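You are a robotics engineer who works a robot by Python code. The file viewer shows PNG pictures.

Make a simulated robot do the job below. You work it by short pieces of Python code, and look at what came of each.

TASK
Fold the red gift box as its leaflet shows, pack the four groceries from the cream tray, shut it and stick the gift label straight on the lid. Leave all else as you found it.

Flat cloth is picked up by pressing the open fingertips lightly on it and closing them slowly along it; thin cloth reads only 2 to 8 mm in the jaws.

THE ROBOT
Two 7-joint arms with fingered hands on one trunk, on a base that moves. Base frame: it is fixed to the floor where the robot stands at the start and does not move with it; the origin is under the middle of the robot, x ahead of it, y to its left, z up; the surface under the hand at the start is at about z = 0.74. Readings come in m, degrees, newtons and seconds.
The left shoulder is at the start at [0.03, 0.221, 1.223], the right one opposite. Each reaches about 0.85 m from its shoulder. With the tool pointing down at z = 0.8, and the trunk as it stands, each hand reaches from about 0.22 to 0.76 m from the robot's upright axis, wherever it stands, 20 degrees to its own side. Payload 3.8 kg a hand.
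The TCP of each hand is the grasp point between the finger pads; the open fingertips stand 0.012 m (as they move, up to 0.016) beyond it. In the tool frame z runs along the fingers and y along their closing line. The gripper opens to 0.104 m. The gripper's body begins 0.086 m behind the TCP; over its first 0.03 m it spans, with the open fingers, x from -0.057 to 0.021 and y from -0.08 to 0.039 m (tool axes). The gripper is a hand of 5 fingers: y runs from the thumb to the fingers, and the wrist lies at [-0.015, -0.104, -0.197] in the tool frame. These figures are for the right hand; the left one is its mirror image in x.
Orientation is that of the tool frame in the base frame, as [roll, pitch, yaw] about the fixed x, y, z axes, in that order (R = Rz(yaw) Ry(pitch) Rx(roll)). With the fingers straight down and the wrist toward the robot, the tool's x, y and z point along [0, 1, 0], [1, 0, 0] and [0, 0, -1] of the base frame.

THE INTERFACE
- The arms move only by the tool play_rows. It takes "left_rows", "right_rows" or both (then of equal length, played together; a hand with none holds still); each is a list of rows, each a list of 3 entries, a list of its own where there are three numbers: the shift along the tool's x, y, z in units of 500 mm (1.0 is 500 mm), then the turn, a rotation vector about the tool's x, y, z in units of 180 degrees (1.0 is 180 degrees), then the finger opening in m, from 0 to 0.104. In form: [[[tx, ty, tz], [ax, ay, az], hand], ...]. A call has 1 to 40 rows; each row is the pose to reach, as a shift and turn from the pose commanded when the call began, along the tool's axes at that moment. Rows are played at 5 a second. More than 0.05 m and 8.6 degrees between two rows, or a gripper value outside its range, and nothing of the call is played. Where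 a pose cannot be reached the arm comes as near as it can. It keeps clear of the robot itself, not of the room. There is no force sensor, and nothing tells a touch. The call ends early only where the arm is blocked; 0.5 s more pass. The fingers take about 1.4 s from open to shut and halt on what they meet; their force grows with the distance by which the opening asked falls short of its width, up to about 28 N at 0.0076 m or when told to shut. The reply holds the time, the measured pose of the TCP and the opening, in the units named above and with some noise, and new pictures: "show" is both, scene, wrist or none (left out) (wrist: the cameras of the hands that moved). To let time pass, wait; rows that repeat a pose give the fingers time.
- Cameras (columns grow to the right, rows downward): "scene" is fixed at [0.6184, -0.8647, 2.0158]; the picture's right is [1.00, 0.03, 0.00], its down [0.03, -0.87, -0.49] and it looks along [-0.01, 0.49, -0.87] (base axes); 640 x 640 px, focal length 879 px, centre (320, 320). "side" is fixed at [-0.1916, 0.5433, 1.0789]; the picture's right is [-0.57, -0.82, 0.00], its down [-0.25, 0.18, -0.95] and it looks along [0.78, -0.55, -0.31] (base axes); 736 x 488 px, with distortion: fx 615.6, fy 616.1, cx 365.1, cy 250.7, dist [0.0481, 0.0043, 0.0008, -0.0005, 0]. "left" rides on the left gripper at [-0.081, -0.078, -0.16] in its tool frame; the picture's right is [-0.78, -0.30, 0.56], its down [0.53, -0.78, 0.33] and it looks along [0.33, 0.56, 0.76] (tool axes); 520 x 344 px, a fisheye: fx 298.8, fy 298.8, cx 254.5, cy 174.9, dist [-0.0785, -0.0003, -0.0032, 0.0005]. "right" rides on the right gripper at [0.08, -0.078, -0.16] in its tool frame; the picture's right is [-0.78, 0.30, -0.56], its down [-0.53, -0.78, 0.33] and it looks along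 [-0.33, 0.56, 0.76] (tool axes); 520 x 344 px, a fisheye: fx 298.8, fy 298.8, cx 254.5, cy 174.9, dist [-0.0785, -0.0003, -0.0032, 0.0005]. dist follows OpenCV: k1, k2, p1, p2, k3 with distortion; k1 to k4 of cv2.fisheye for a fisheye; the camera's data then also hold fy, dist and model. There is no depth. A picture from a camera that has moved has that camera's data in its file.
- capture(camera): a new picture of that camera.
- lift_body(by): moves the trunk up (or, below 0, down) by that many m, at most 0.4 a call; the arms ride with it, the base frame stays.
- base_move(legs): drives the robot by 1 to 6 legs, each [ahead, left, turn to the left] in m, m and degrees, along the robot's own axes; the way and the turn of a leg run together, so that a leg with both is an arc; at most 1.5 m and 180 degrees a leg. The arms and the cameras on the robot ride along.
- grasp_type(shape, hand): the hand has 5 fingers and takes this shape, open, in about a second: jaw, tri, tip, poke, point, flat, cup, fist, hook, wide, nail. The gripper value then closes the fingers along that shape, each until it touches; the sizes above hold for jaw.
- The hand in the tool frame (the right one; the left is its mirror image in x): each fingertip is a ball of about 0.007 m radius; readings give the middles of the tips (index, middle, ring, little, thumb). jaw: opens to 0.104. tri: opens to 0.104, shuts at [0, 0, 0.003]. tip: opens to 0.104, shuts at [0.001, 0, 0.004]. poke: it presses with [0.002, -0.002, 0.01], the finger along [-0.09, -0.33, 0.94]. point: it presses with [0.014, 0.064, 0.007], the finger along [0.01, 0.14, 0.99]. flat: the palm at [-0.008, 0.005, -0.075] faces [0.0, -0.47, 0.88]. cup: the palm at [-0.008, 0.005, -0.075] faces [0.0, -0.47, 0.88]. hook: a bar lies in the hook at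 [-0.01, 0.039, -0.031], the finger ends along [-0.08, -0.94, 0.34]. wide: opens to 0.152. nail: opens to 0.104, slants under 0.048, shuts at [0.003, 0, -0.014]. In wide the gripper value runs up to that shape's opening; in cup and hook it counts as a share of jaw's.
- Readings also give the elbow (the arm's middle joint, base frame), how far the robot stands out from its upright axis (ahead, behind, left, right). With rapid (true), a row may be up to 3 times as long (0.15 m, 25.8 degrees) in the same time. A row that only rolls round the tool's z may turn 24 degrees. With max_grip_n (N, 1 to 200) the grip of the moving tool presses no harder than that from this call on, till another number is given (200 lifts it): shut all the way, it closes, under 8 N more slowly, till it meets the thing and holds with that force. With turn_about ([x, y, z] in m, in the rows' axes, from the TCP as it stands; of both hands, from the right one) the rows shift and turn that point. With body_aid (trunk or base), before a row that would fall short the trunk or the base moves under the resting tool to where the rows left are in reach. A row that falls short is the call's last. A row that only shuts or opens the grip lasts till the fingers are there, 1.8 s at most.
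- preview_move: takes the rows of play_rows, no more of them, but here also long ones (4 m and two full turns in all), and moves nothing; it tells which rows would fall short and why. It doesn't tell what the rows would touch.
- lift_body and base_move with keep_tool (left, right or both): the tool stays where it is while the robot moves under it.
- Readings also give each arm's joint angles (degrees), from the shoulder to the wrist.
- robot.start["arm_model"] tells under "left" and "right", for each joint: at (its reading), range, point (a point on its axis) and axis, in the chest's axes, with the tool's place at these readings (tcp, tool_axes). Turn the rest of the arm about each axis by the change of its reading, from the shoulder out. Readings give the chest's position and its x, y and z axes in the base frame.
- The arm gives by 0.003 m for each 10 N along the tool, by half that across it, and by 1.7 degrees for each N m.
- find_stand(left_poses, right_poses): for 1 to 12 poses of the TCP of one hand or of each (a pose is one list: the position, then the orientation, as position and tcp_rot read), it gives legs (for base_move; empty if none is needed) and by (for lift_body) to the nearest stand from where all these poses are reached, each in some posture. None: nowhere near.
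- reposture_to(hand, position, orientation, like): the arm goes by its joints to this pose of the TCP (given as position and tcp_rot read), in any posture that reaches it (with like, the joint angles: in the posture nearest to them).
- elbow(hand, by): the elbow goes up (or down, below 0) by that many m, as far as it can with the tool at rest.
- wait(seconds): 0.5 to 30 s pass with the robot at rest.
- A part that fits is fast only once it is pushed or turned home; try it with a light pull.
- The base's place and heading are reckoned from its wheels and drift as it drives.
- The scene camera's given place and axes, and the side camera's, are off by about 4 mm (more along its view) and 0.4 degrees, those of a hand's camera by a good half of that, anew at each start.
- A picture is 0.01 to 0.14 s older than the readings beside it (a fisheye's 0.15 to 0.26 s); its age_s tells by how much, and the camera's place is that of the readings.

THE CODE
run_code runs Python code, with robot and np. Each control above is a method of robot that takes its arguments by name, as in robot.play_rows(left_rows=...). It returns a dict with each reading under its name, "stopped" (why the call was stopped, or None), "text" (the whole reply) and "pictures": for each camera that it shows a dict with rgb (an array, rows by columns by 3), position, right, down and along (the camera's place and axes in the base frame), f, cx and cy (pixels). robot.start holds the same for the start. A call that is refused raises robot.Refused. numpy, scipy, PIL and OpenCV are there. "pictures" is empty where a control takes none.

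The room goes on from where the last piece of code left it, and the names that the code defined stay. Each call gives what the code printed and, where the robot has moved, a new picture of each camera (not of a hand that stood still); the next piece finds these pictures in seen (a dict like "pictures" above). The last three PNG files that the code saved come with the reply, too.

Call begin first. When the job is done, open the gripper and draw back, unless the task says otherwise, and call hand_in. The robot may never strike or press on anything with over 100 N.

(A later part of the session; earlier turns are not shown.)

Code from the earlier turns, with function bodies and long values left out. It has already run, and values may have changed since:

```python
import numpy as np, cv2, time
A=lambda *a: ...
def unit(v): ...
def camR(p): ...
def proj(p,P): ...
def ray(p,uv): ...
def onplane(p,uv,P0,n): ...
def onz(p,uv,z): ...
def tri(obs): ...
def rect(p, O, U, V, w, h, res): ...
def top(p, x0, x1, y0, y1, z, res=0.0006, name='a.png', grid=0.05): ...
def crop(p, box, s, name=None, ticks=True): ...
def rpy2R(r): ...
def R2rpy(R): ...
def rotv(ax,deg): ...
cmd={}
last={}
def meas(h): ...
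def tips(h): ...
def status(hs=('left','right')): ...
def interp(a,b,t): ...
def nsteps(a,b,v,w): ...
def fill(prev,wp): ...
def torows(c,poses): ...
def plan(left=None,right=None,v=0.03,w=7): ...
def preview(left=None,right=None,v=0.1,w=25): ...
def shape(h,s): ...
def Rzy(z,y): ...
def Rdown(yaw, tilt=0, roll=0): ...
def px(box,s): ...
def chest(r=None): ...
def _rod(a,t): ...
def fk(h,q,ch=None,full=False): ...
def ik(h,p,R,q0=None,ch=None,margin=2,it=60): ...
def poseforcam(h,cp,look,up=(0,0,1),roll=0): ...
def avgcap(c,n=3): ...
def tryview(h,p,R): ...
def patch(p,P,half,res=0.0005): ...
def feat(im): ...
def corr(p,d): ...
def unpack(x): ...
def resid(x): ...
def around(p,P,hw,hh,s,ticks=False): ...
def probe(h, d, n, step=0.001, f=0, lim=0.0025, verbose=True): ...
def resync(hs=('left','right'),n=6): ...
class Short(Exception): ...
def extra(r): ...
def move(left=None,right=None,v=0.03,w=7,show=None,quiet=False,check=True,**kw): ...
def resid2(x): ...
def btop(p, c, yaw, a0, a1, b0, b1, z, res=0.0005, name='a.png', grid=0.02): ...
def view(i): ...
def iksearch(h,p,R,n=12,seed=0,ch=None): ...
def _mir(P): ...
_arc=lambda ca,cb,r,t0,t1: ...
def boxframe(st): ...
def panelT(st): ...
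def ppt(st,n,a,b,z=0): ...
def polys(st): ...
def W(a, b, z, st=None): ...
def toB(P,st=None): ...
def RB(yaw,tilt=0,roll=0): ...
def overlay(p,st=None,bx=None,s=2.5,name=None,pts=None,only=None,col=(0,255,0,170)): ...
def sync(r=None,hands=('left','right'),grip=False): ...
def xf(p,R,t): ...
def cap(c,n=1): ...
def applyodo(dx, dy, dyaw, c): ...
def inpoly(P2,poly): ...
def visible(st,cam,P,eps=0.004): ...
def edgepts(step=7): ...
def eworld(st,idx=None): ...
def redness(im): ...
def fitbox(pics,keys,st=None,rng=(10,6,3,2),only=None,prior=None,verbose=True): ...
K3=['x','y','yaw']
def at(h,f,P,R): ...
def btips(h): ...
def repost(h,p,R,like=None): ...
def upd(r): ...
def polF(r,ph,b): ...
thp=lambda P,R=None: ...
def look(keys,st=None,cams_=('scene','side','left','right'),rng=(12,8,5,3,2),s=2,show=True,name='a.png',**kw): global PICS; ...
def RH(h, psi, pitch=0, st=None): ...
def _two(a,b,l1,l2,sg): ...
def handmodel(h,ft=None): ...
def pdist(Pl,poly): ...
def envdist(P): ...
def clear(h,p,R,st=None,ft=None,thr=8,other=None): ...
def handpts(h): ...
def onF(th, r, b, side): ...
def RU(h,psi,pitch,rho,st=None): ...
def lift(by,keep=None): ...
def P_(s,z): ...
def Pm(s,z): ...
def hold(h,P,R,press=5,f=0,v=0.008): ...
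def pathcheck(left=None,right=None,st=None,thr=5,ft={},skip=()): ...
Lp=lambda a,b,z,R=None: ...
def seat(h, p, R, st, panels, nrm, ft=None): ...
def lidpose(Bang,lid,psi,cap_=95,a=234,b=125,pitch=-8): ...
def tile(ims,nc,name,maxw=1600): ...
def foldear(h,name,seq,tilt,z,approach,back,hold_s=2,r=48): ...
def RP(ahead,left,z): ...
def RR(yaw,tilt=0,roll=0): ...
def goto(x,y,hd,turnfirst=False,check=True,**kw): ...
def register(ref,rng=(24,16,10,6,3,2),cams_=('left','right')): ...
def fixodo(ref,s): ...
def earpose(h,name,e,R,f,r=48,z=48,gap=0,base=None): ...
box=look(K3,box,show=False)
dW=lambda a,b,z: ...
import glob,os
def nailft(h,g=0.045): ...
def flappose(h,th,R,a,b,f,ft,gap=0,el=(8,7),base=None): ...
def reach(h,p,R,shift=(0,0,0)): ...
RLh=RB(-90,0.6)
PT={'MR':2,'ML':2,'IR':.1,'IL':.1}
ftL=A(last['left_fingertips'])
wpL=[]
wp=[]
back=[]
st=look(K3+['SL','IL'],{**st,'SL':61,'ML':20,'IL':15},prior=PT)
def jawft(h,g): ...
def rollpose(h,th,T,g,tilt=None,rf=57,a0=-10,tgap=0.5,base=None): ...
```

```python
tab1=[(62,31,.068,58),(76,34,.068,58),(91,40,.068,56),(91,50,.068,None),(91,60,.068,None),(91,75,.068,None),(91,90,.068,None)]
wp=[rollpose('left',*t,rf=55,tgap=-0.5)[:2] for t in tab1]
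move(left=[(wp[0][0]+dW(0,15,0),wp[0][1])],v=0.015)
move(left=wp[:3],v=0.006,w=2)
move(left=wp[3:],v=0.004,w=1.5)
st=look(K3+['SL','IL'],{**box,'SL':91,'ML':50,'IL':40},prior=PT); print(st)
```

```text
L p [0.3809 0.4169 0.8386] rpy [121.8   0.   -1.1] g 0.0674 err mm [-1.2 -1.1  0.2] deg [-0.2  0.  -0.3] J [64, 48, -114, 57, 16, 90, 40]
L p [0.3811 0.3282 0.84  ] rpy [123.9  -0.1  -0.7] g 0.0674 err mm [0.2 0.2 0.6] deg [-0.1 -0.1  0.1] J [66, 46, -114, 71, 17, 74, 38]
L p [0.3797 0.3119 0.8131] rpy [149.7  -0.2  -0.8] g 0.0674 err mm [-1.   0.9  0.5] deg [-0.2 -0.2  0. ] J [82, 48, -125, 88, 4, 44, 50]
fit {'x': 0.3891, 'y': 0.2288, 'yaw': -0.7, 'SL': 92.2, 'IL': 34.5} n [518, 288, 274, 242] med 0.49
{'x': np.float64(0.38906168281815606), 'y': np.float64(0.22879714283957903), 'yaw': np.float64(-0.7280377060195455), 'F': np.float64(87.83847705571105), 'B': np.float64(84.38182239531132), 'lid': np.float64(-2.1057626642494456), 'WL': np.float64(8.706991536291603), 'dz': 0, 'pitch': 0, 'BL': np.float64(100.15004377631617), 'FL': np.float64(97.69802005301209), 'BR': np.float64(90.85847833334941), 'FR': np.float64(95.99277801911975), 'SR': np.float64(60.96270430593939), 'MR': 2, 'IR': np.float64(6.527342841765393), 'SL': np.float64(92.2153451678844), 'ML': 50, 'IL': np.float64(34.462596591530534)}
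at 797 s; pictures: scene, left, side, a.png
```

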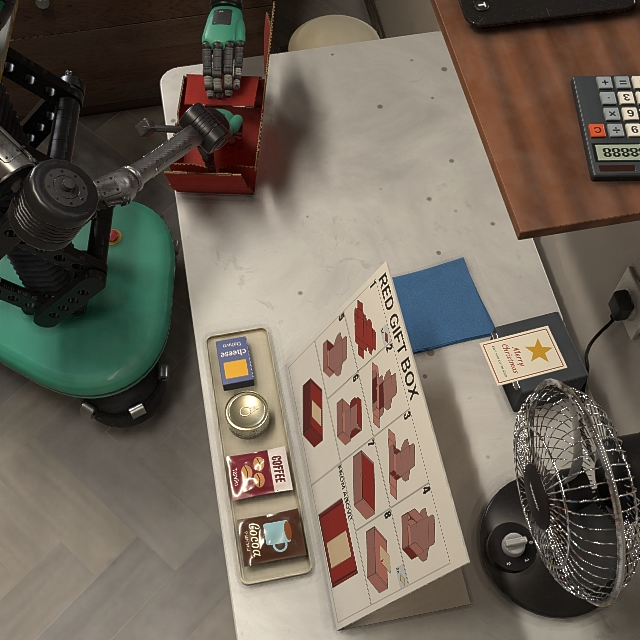

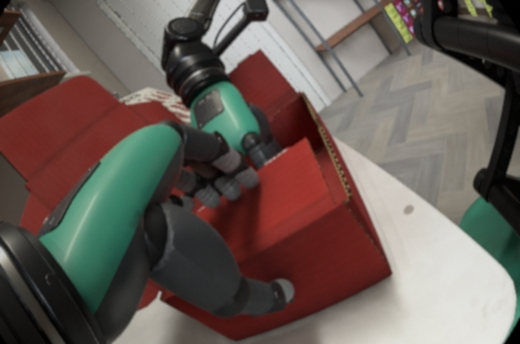

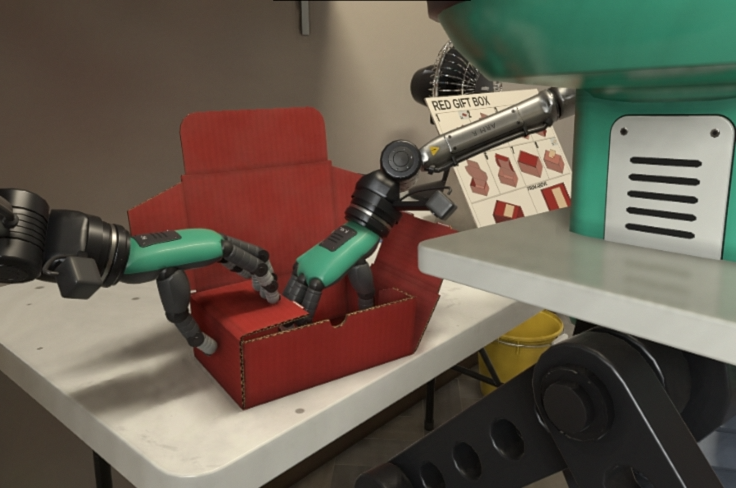

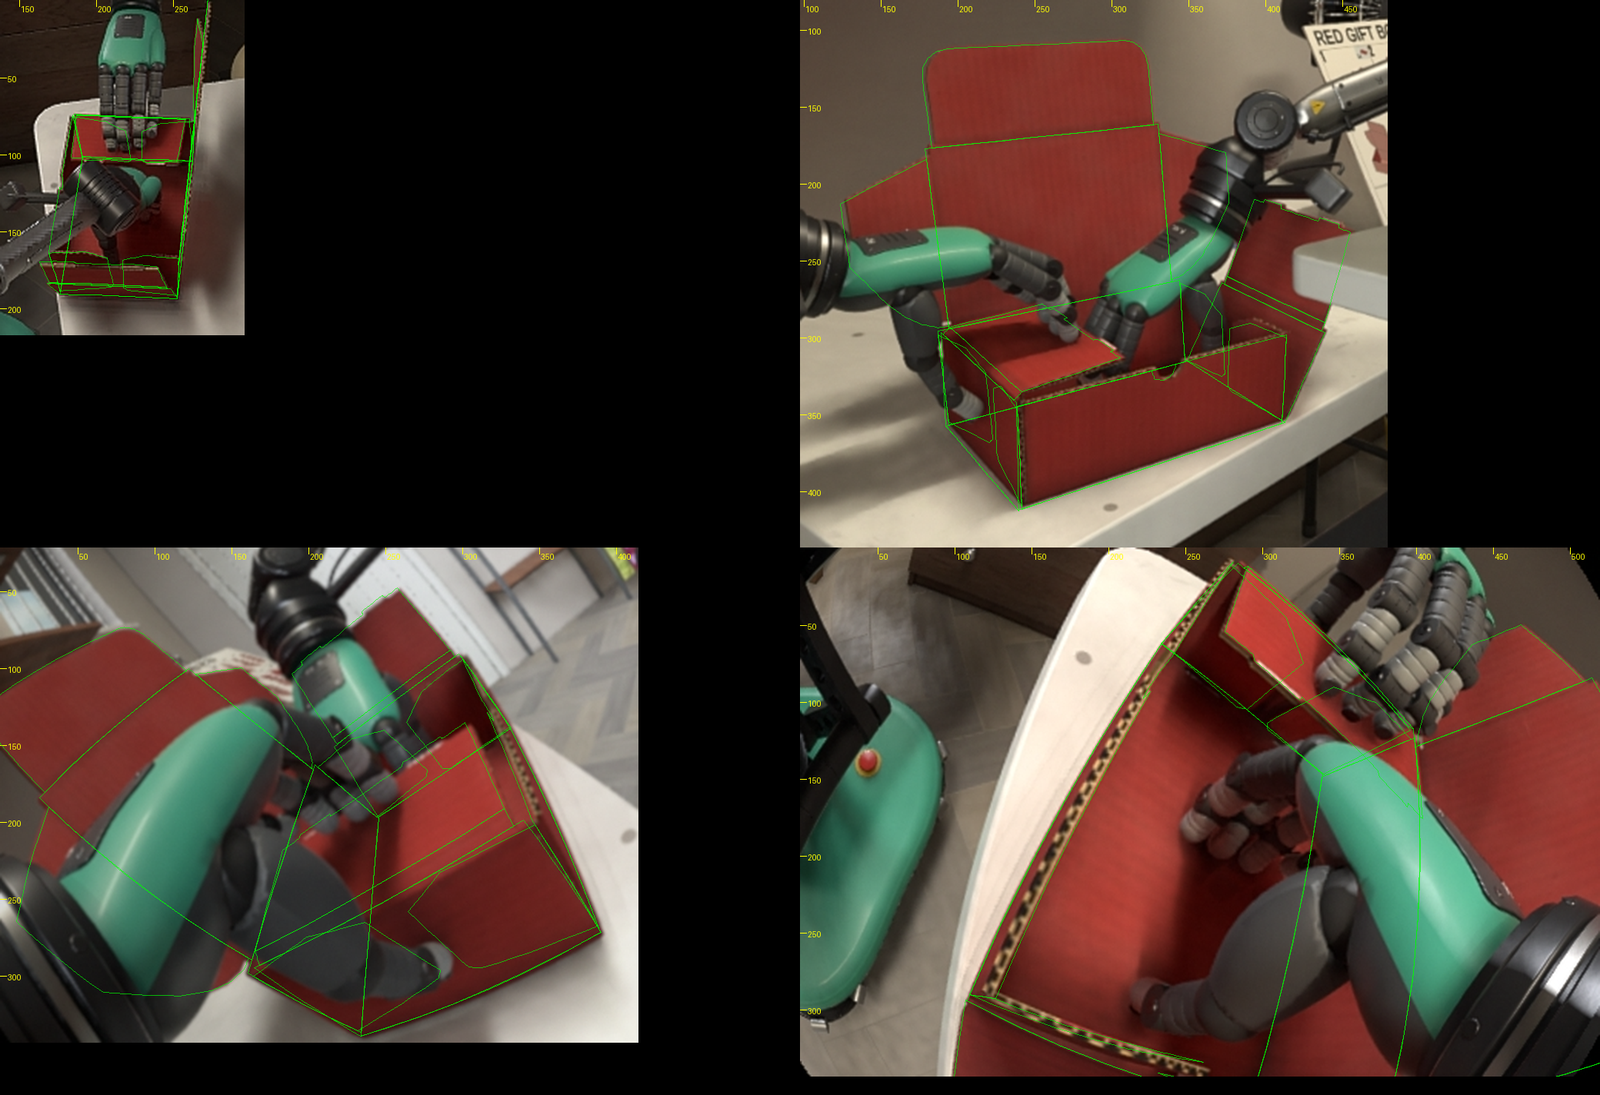

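```python
pm,Rm=meas('right'); cl=[]
for T in (95,105,115,125,135):
    s2=dict(box,SL=92.5,ML=T*.55,IL=T*.45); print(T,clear('right',pm,Rm,s2,thr=12))
print(btips('left'))
```

```text
95 table:indextip+4,middletip+4,thtip+4 | base:indextip+1,middletip+1,thtip+1 | FR:th1+3,th2+4,thtip+5 | IL:middle1+6,ring1+6,ring2+9
105 table:indextip+4,middletip+4,thtip+4 | base:indextip+1,middletip+1,thtip+1 | FR:th1+3,th2+4,thtip+5 | IL:middle1+2,ring1+2,middle2+3
115 table:indextip+4,middletip+4,thtip+4 | base:indextip+1,middletip+1,thtip+1 | FR:th1+3,th2+4,thtip+5 | IL:middle1+6,middle2+7,ring2+8
125 table:indextip+4,middletip+4,thtip+4 | base:indextip+1,middletip+1,thtip+1 | FR:th1+3,th2+4,thtip+5
135 table:indextip+4,middletip+4,thtip+4 | base:indextip+1,middletip+1,thtip+1 | FR:th1+3,th2+4,thtip+5
[[-17.3  47.4  90.3]
 [  0.2  47.5  89.8]
 [ 16.1  49.   93.5]
 [ 30.7  54.6 104.3]
 [-10.8 119.   49.1]]
at 797 s; pictures: none, as the robot has not moved
```

```python
def rollwp(h,tab,**kw):
    out=[]
    for t in tab:
        p,R,s2,ft,ti=rollpose(h,*t,**kw); out.append((p,R,t[2]))
    return out
tab2=[(91,100,.068,None),(91,110,.064,None),(91,120,.060,None),(91,130,.054,None)]
move(left=rollwp('left',tab2,rf=55,tgap=-0.5),v=0.002,w=1)
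st=look(K3+['SL','IL'],{**box,'SL':91,'ML':71,'IL':59},prior=PT,name='b.png'); print(st); print(btips('left'))
if abs(st['SL']+st['IL']+71-221)<12 and abs(st['yaw']-box['yaw'])<2:
    tab3=[(91,140,.047,None),(91,150,.039,None),(91,160,.031,None)]
    move(left=rollwp('left',tab3,rf=55,tgap=-0.5),v=0.0012,w=0.7)
    st=look(K3+['SL','IL','F','B','lid'],{**box,'SL':91,'ML':85,'IL':72},prior=PT); print(st); print(btips('left'))
```

```text
L p [0.381  0.3146 0.7835] rpy [161.   -0.3  -0.7] g 0.0513 err mm [0.3 0.9 0.8] deg [ 0.1 -0.3  0.1] J [86, 44, -130, 89, -3, 34, 58]
fit {'x': 0.389, 'y': 0.2282, 'yaw': -0.9, 'SL': 92.6, 'IL': 57.0} n [417, 288, 236, 214] med 0.48
{'x': np.float64(0.3890172137637784), 'y': np.float64(0.2282224215504379), 'yaw': np.float64(-0.8918708977046076), 'F': np.float64(87.83847705571105), 'B': np.float64(84.38182239531132), 'lid': np.float64(-2.1057626642494456), 'WL': np.float64(8.706991536291603), 'dz': 0, 'pitch': 0, 'BL': np.float64(100.15004377631617), 'FL': np.float64(97.69802005301209), 'BR': np.float64(90.85847833334941), 'FR': np.float64(95.99277801911975), 'SR': np.float64(60.96270430593939), 'MR': 2, 'IR': np.float64(6.527342841765393), 'SL': np.float64(92.5680280791142), 'ML': 71, 'IL': np.float64(56.99075105983652)}
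[[-15.7  54.7  50.1]
 [  1.4  54.   50.3]
 [ 17.6  58.3  53.1]
 [ 33.   61.3  65.1]
 [ -9.3 115.5  29. ]]
L p [0.3808 0.3248 0.7682] rpy [165.3  -0.2  -0.8] g 0.0307 err mm [-0.   1.   1.7] deg [ 0.4 -0.2  0. ] J [86, 44, -130, 89, -10, 32, 63]
fit {'x': 0.39, 'y': 0.2254, 'yaw': -0.9, 'SL': 93.4, 'IL': 78.9, 'F': 87.8, 'B': 86.1, 'lid': -3.4} n [482, 281, 208, 218] med 0.50
{'x': np.float64(0.3899543999362469), 'y': np.float64(0.22538674331186376), 'yaw': np.float64(-0.9208185101654617), 'F': np.float64(87.83192228924136), 'B': np.float64(86.13405167684765), 'lid': np.float64(-3.3535398348390433), 'WL': np.float64(8.706991536291603), 'dz': 0, 'pitch': 0, 'BL': np.float64(100.15004377631617), 'FL': np.float64(97.69802005301209), 'BR': np.float64(90.85847833334941), 'FR': np.float64(95.99277801911975), 'SR': np.float64(60.96270430593939), 'MR': 2, 'IR': np.float64(6.527342841765393), 'SL': np.float64(93.43499540786223), 'ML': 85, 'IL': np.float64(78.90040078648411)}
[[-16.6  76.3  29.7]
 [  0.7  75.5  30.8]
 [ 16.9  75.5  33.4]
 [ 31.3  79.3  44.8]
 [ -9.8 112.8  23. ]]
at 805 s; pictures: scene, left, side, b.png, a.png
```

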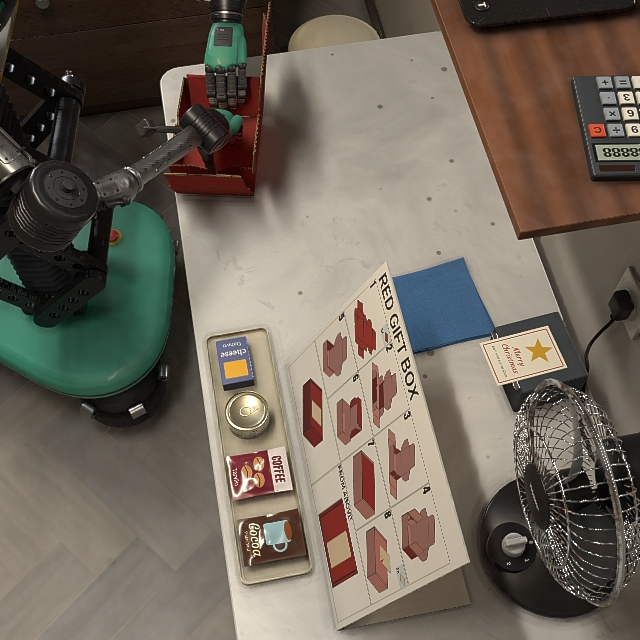

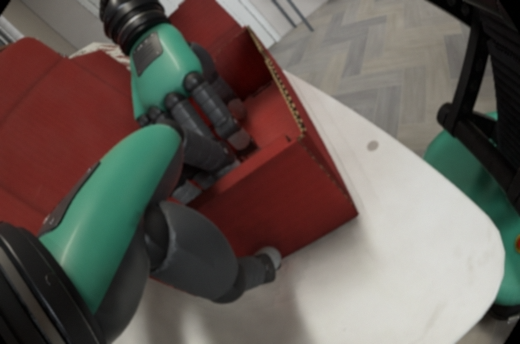

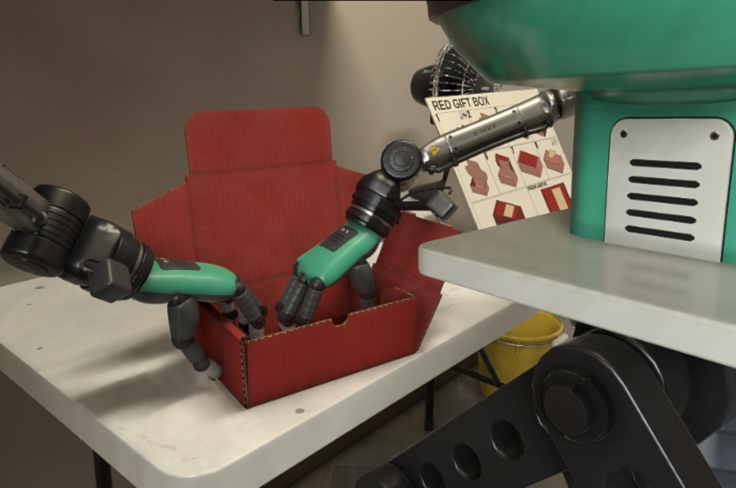

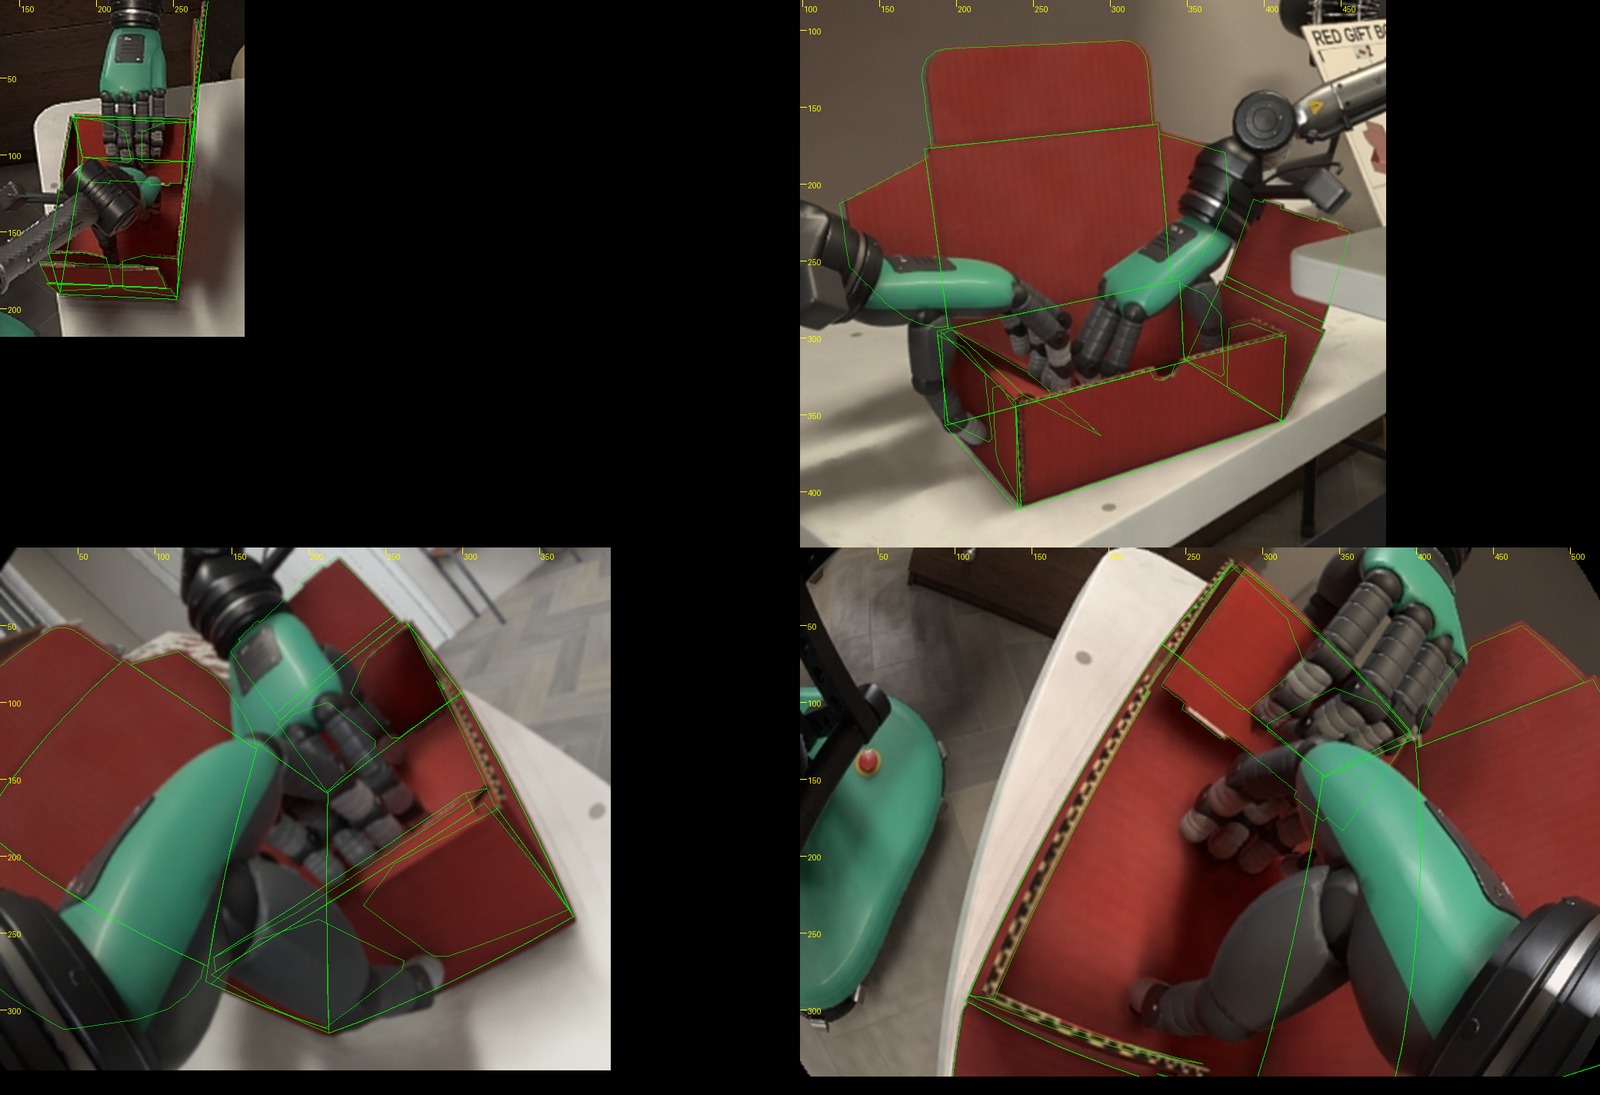

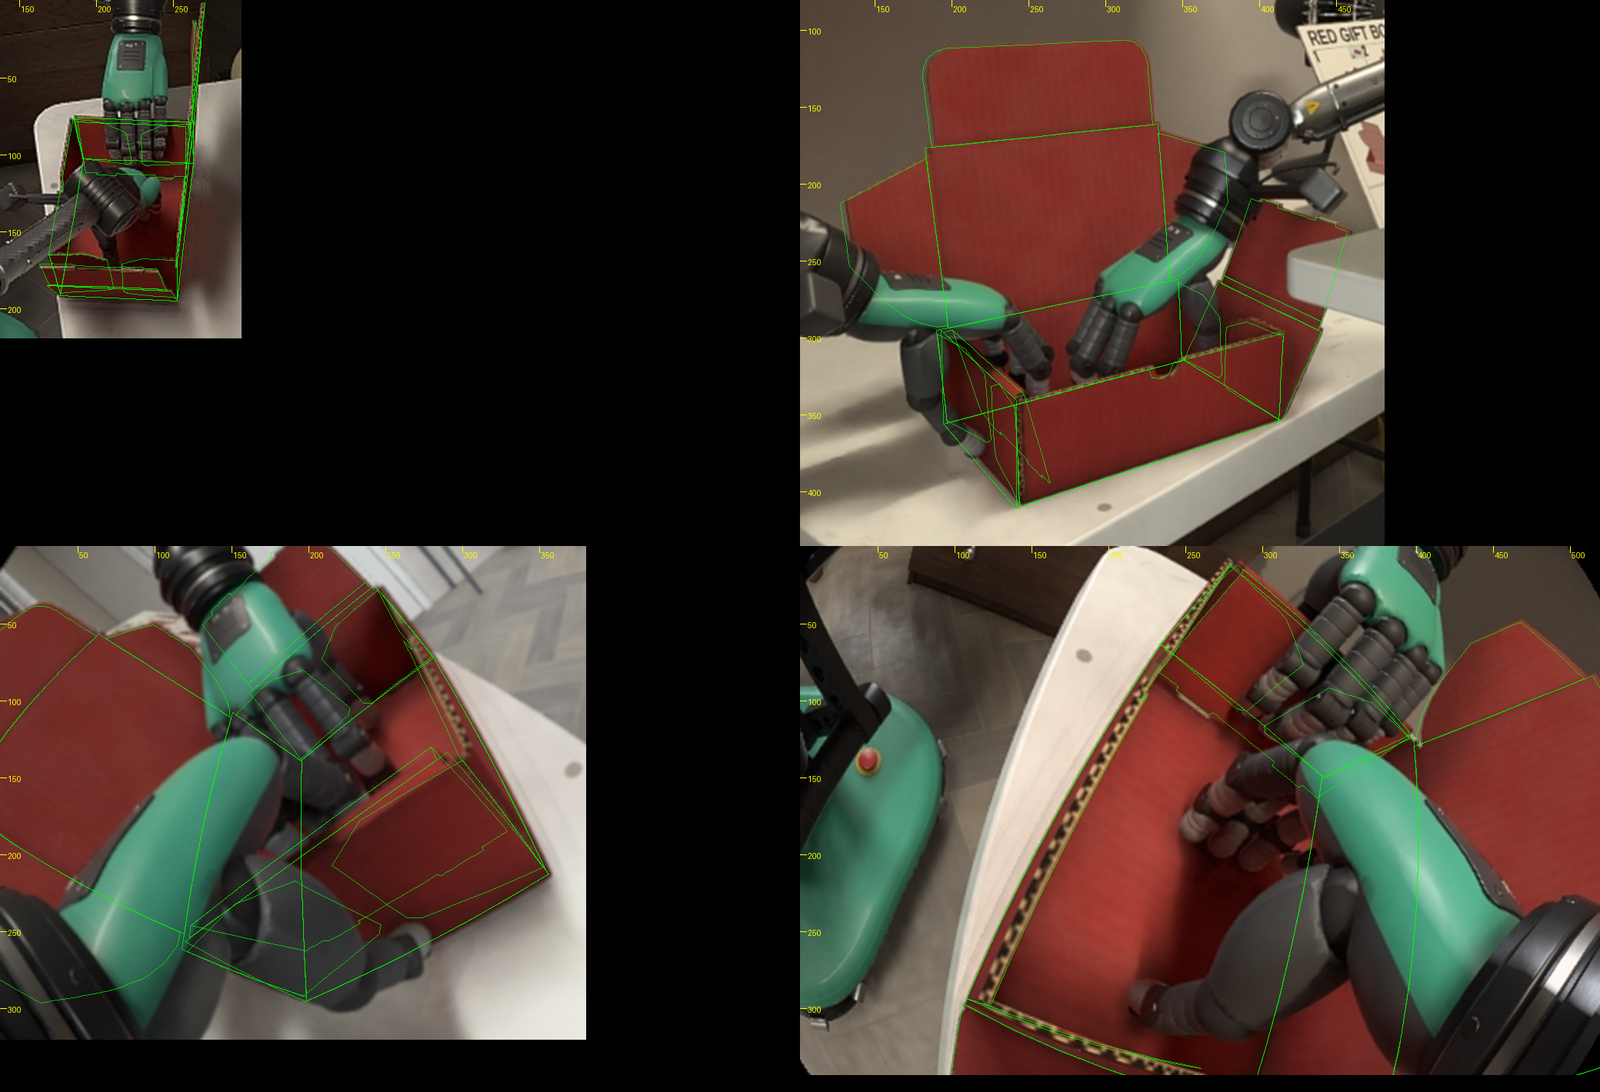

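```python
box.update(x=st['x'],y=st['y'],yaw=st['yaw'],B=st['B'],lid=st['lid'])
print(np.round(toB(cmd['left'][0]),1))
R=RB(-90,8)
move(left=[(W(-10,102,25),RB(-90,11),0.022)],v=0.001,w=0.7)
print(btips('left'))
move(left=[(W(-10,104.5,24),R,0.012)],v=0.001,w=0.7)
print(btips('left'))
p1=cap('right',2)
move(left=[(None,None,0.0)],max_grip_n=28); robot.wait(seconds=0.8); upd(robot.wait(seconds=0.5)); status(['left'])
print(btips('left'))
p2=cap('right',2)
tile([crop(p1,(190,10,430,190),3),crop(p2,(190,10,430,190),3)],2,'b.png')
```

```text
[-10.7  98.2  26. ]
L p [0.3808 0.3271 0.7657] rpy [168.8  -0.2  -0.9] g 0.0235 err mm [-0.8 -0.4  0.2] deg [-0.2 -0.2  0.1] J [87, 43, -131, 90, -15, 30, 69]
[[-17.3  83.1  25.5]
 [ -0.6  82.2  26.5]
 [ 15.6  83.2  29.1]
 [ 32.6  86.4  40. ]
 [-11.  114.9  20.1]]
L p [0.3813 0.3318 0.7634] rpy [172.   -0.1  -1. ] g 0.0135 err mm [-0.3  1.8 -1.1] deg [-0.  -0.1 -0. ] J [90, 42, -133, 91, -18, 28, 73]
[[-15.5  93.8  21.4]
 [  1.1  93.6  22.2]
 [ 18.1  92.8  25.7]
 [ 31.   93.3  37. ]
 [ -9.8 113.3  20.5]]
L p [0.3813 0.3315 0.7639] rpy [172.1  -0.1  -1. ] g 0.0109 err mm [-0.3  1.5 -0.6] deg [ 0.1 -0.1 -0. ] J [90, 42, -134, 91, -18, 28, 73]
L p [0.3813 0.3313 0.7639] rpy [172.1   0.   -1.2] g 0.0107 err mm [-0.3  1.3 -0.6] deg [ 0.1 -0.  -0.2] J [90, 41, -134, 91, -18, 28, 73]
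[[-16.6  94.4  22.2]
 [  0.6  93.3  23.3]
 [ 17.4  93.1  25.6]
 [ 32.9  93.   37.1]
 [ -9.8 112.8  21. ]]
at 810 s; pictures: scene, left, side, b.png
```

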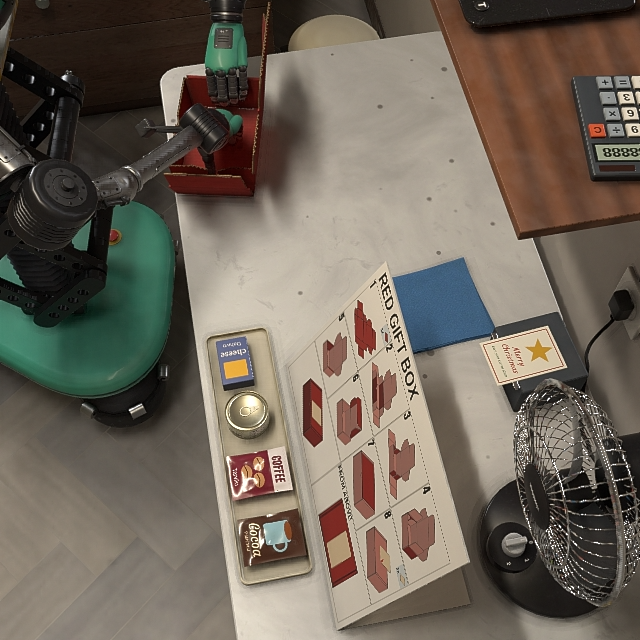

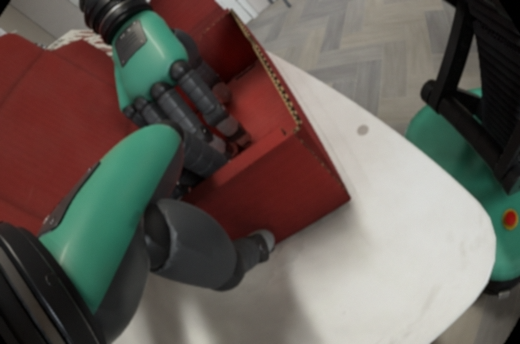

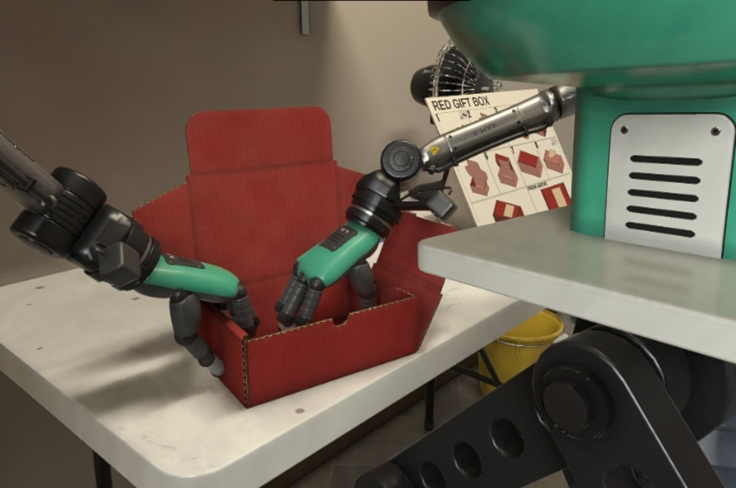

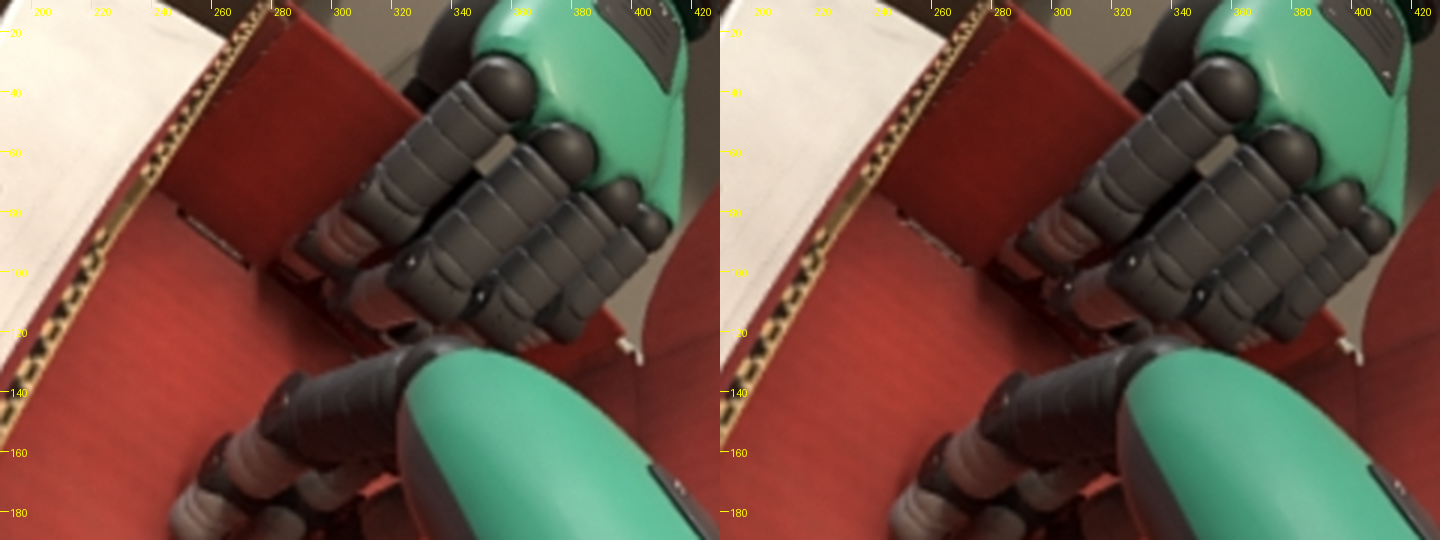

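```python
move(left=[(W(-10,103,24),RB(-90,8),0.045)],v=0.001); upd(robot.wait(seconds=1.0))
st=look(K3+['SL','IL','F','B','lid'],{**box,'SL':90,'ML':90,'IL':90},prior=PT); print(st)
p2=cap('right',3); crop(p2,(190,10,430,190),4,'b.png')
```

```text
L p [0.3816 0.3287 0.7624] rpy [171.9  -0.1  -1.1] g 0.0445 err mm [-0.   0.2 -2.1] deg [-0.1 -0.1 -0.1] J [90, 41, -133, 91, -18, 28, 73]
fit {'x': 0.3903, 'y': 0.2236, 'yaw': -0.9, 'SL': 91.6, 'IL': 91.1, 'F': 87.7, 'B': 86.4, 'lid': -3.0} n [536, 318, 213, 233] med 0.42
{'x': np.float64(0.3903400444670169), 'y': np.float64(0.22363954773845388), 'yaw': np.float64(-0.9390987424466579), 'F': np.float64(87.72133873178205), 'B': np.float64(86.40414002761088), 'lid': np.float64(-3.005576160879102), 'WL': np.float64(8.706991536291603), 'dz': 0, 'pitch': 0, 'BL': np.float64(100.15004377631617), 'FL': np.float64(97.69802005301209), 'BR': np.float64(90.85847833334941), 'FR': np.float64(95.99277801911975), 'SR': np.float64(60.96270430593939), 'MR': 2, 'IR': np.float64(6.527342841765393), 'SL': np.float64(91.58492925553786), 'ML': 90, 'IL': np.float64(91.07654450135644)}
at 813 s; pictures: scene, left, side, a.png, b.png
```

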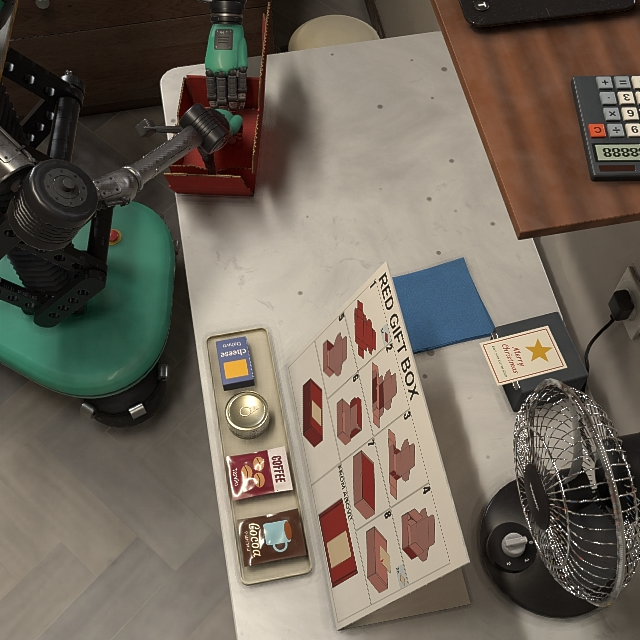

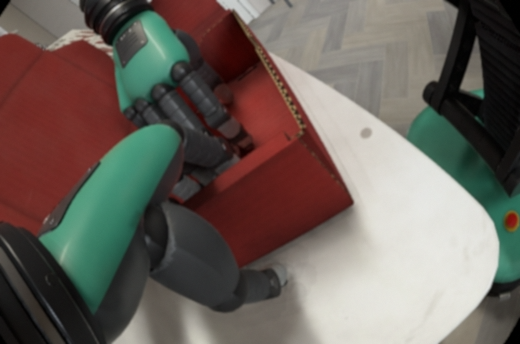

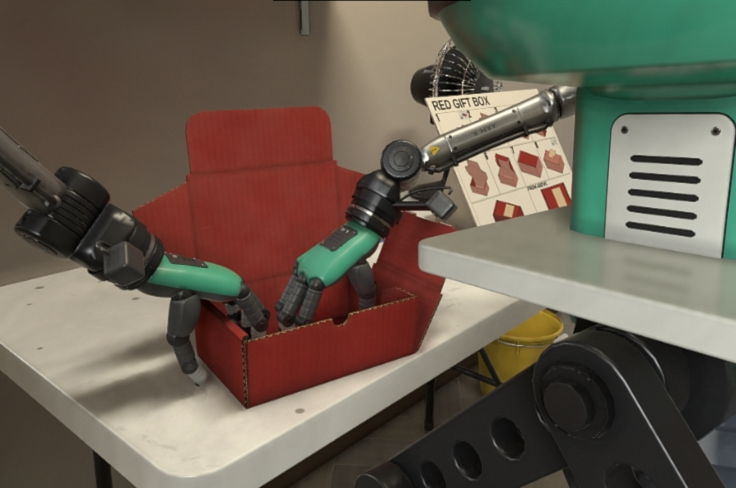

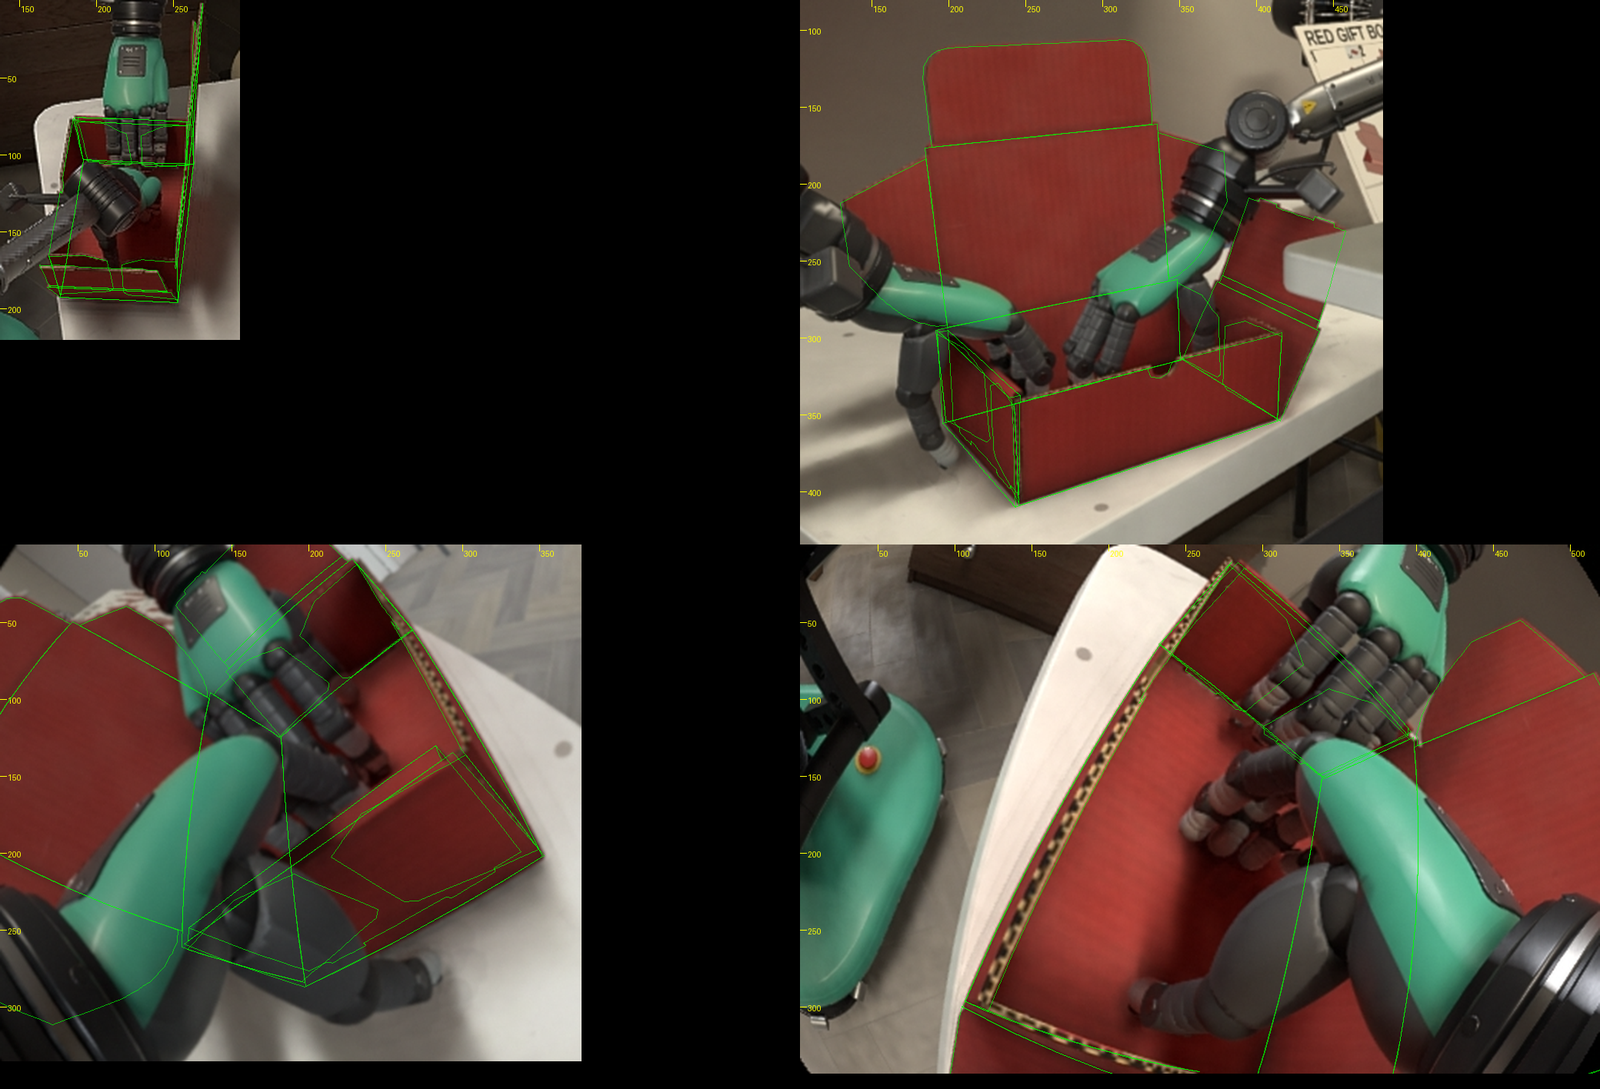

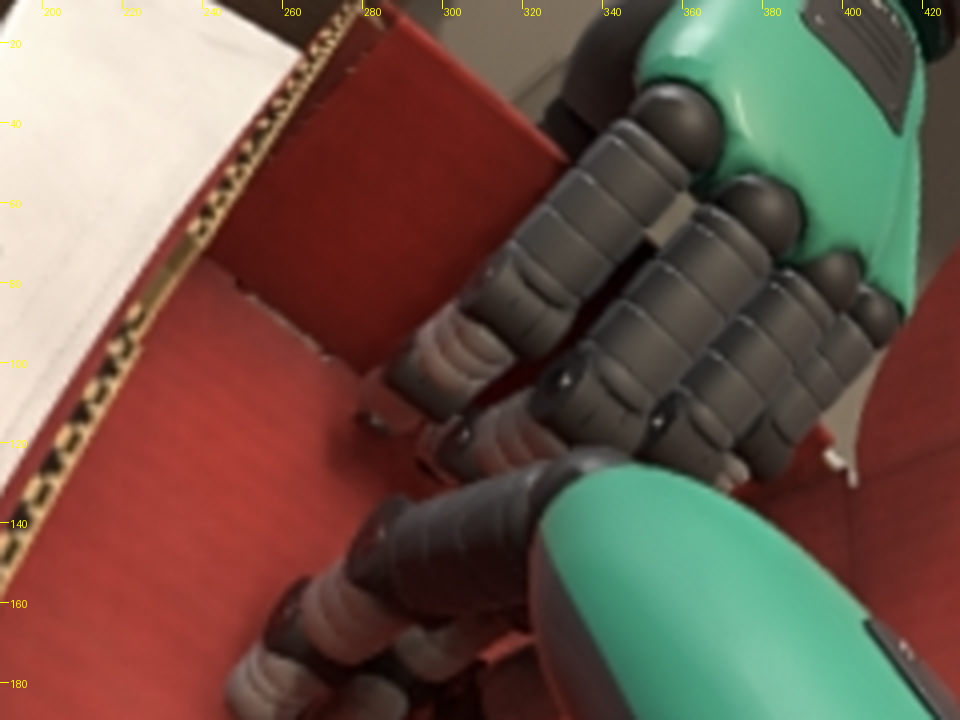

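```python
box.update(st); box.update(SL=90.5,ML=90,IL=89.5,FL=90,BL=90)
Rw=[(cmd['right'][0]+A(0,0,0.015),),(W(-8,-33,110),RB(90,0)),(W(-15,-60,200),RB(90,5)),(W(-15,-215,215),RB(90,25)),(W(-10,-250,150),RB(90,50))]
pathcheck(right=Rw,thr=8); move(right=Rw[:2],v=0.015); move(right=Rw[2:]); move(right=[(None,None,0.068)])
L=[(W(-10,103,115),RB(-90,4)),(W(-8,40,115),RLh,0.066)]
pathcheck(left=L,thr=8); move(left=L[:1],v=0.015); move(left=L[1:])
st=look(K3+['SR','IR','F','B','lid','FR','BR'],box,prior={**PT,'FR':.15,'BR':.15}); print(st)
```

```text
check right {'table': (5, 'indextip+5,middletip+5,thtip+5', '1/55'), 'base': (2, 'indextip+2,middletip+2,thtip+2', '1/55'), 'FR': (5, 'th2+5,thtip+6', '2/55')}
R p [0.3808 0.1892 0.8506] rpy [179.8   0.1 179. ] g 0.0646 err mm [-1.  -1.6  0.1] deg [ 0.2 -0.1 -0. ] J [66, 46, -87, 108, -94, 46, 147]
R p [ 0.3742 -0.0266  0.8904] rpy [129.6  -0.1 178.8] g 0.0646 err mm [-2.  -0.5 -0.1] deg [ 0.4  0.1 -0.2] J [43, 72, -75, 80, -5, 77, 54]
R p [ 0.374  -0.0265  0.8904] rpy [129.7  -0.2 179. ] g 0.0663 err mm [-2.2 -0.4 -0.1] deg [ 0.3  0.2 -0. ] J [43, 72, -75, 81, -5, 77, 54]
check left {}
L p [0.3815 0.329  0.8541] rpy [176.   -0.1  -0.9] g 0.045 err mm [-0.5  2.2 -1.4] deg [-0.  -0.1  0.1] J [101, 49, -129, 105, -45, 32, 105]
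L p [0.3832 0.263  0.8557] rpy [179.6  -0.1  -0.9] g 0.0646 err mm [ 0.2 -0.8  0.2] deg [ 0.2 -0.1 -0. ] J [105, 35, -132, 104, -47, 25, 118]
fit {'x': 0.3914, 'y': 0.2239, 'yaw': -1.2, 'SR': 60.9, 'IR': 5.8, 'F': 86.4, 'B': 88.2, 'lid': -5.1, 'FR': 93.6, 'BR': 90.7} n [544, 414, 294, 267] med 0.47
{'x': np.float64(0.391367127452284), 'y': np.float64(0.22391155642082003), 'yaw': np.float64(-1.2107845666845802), 'F': np.float64(86.38517937757344), 'B': np.float64(88.21831093081634), 'lid': np.float64(-5.137755995723735), 'WL': np.float64(8.706991536291603), 'dz': 0, 'pitch': 0, 'BL': 90, 'FL': 90, 'BR': np.float64(90.71148733454457), 'FR': np.float64(93.629288275374), 'SR': np.float64(60.90370028898409), 'MR': 2, 'IR': np.float64(5.81741843148389), 'SL': 90.5, 'ML': 90, 'IL': 89.5}
at 822 s; pictures: scene, right, left, side, a.png
```

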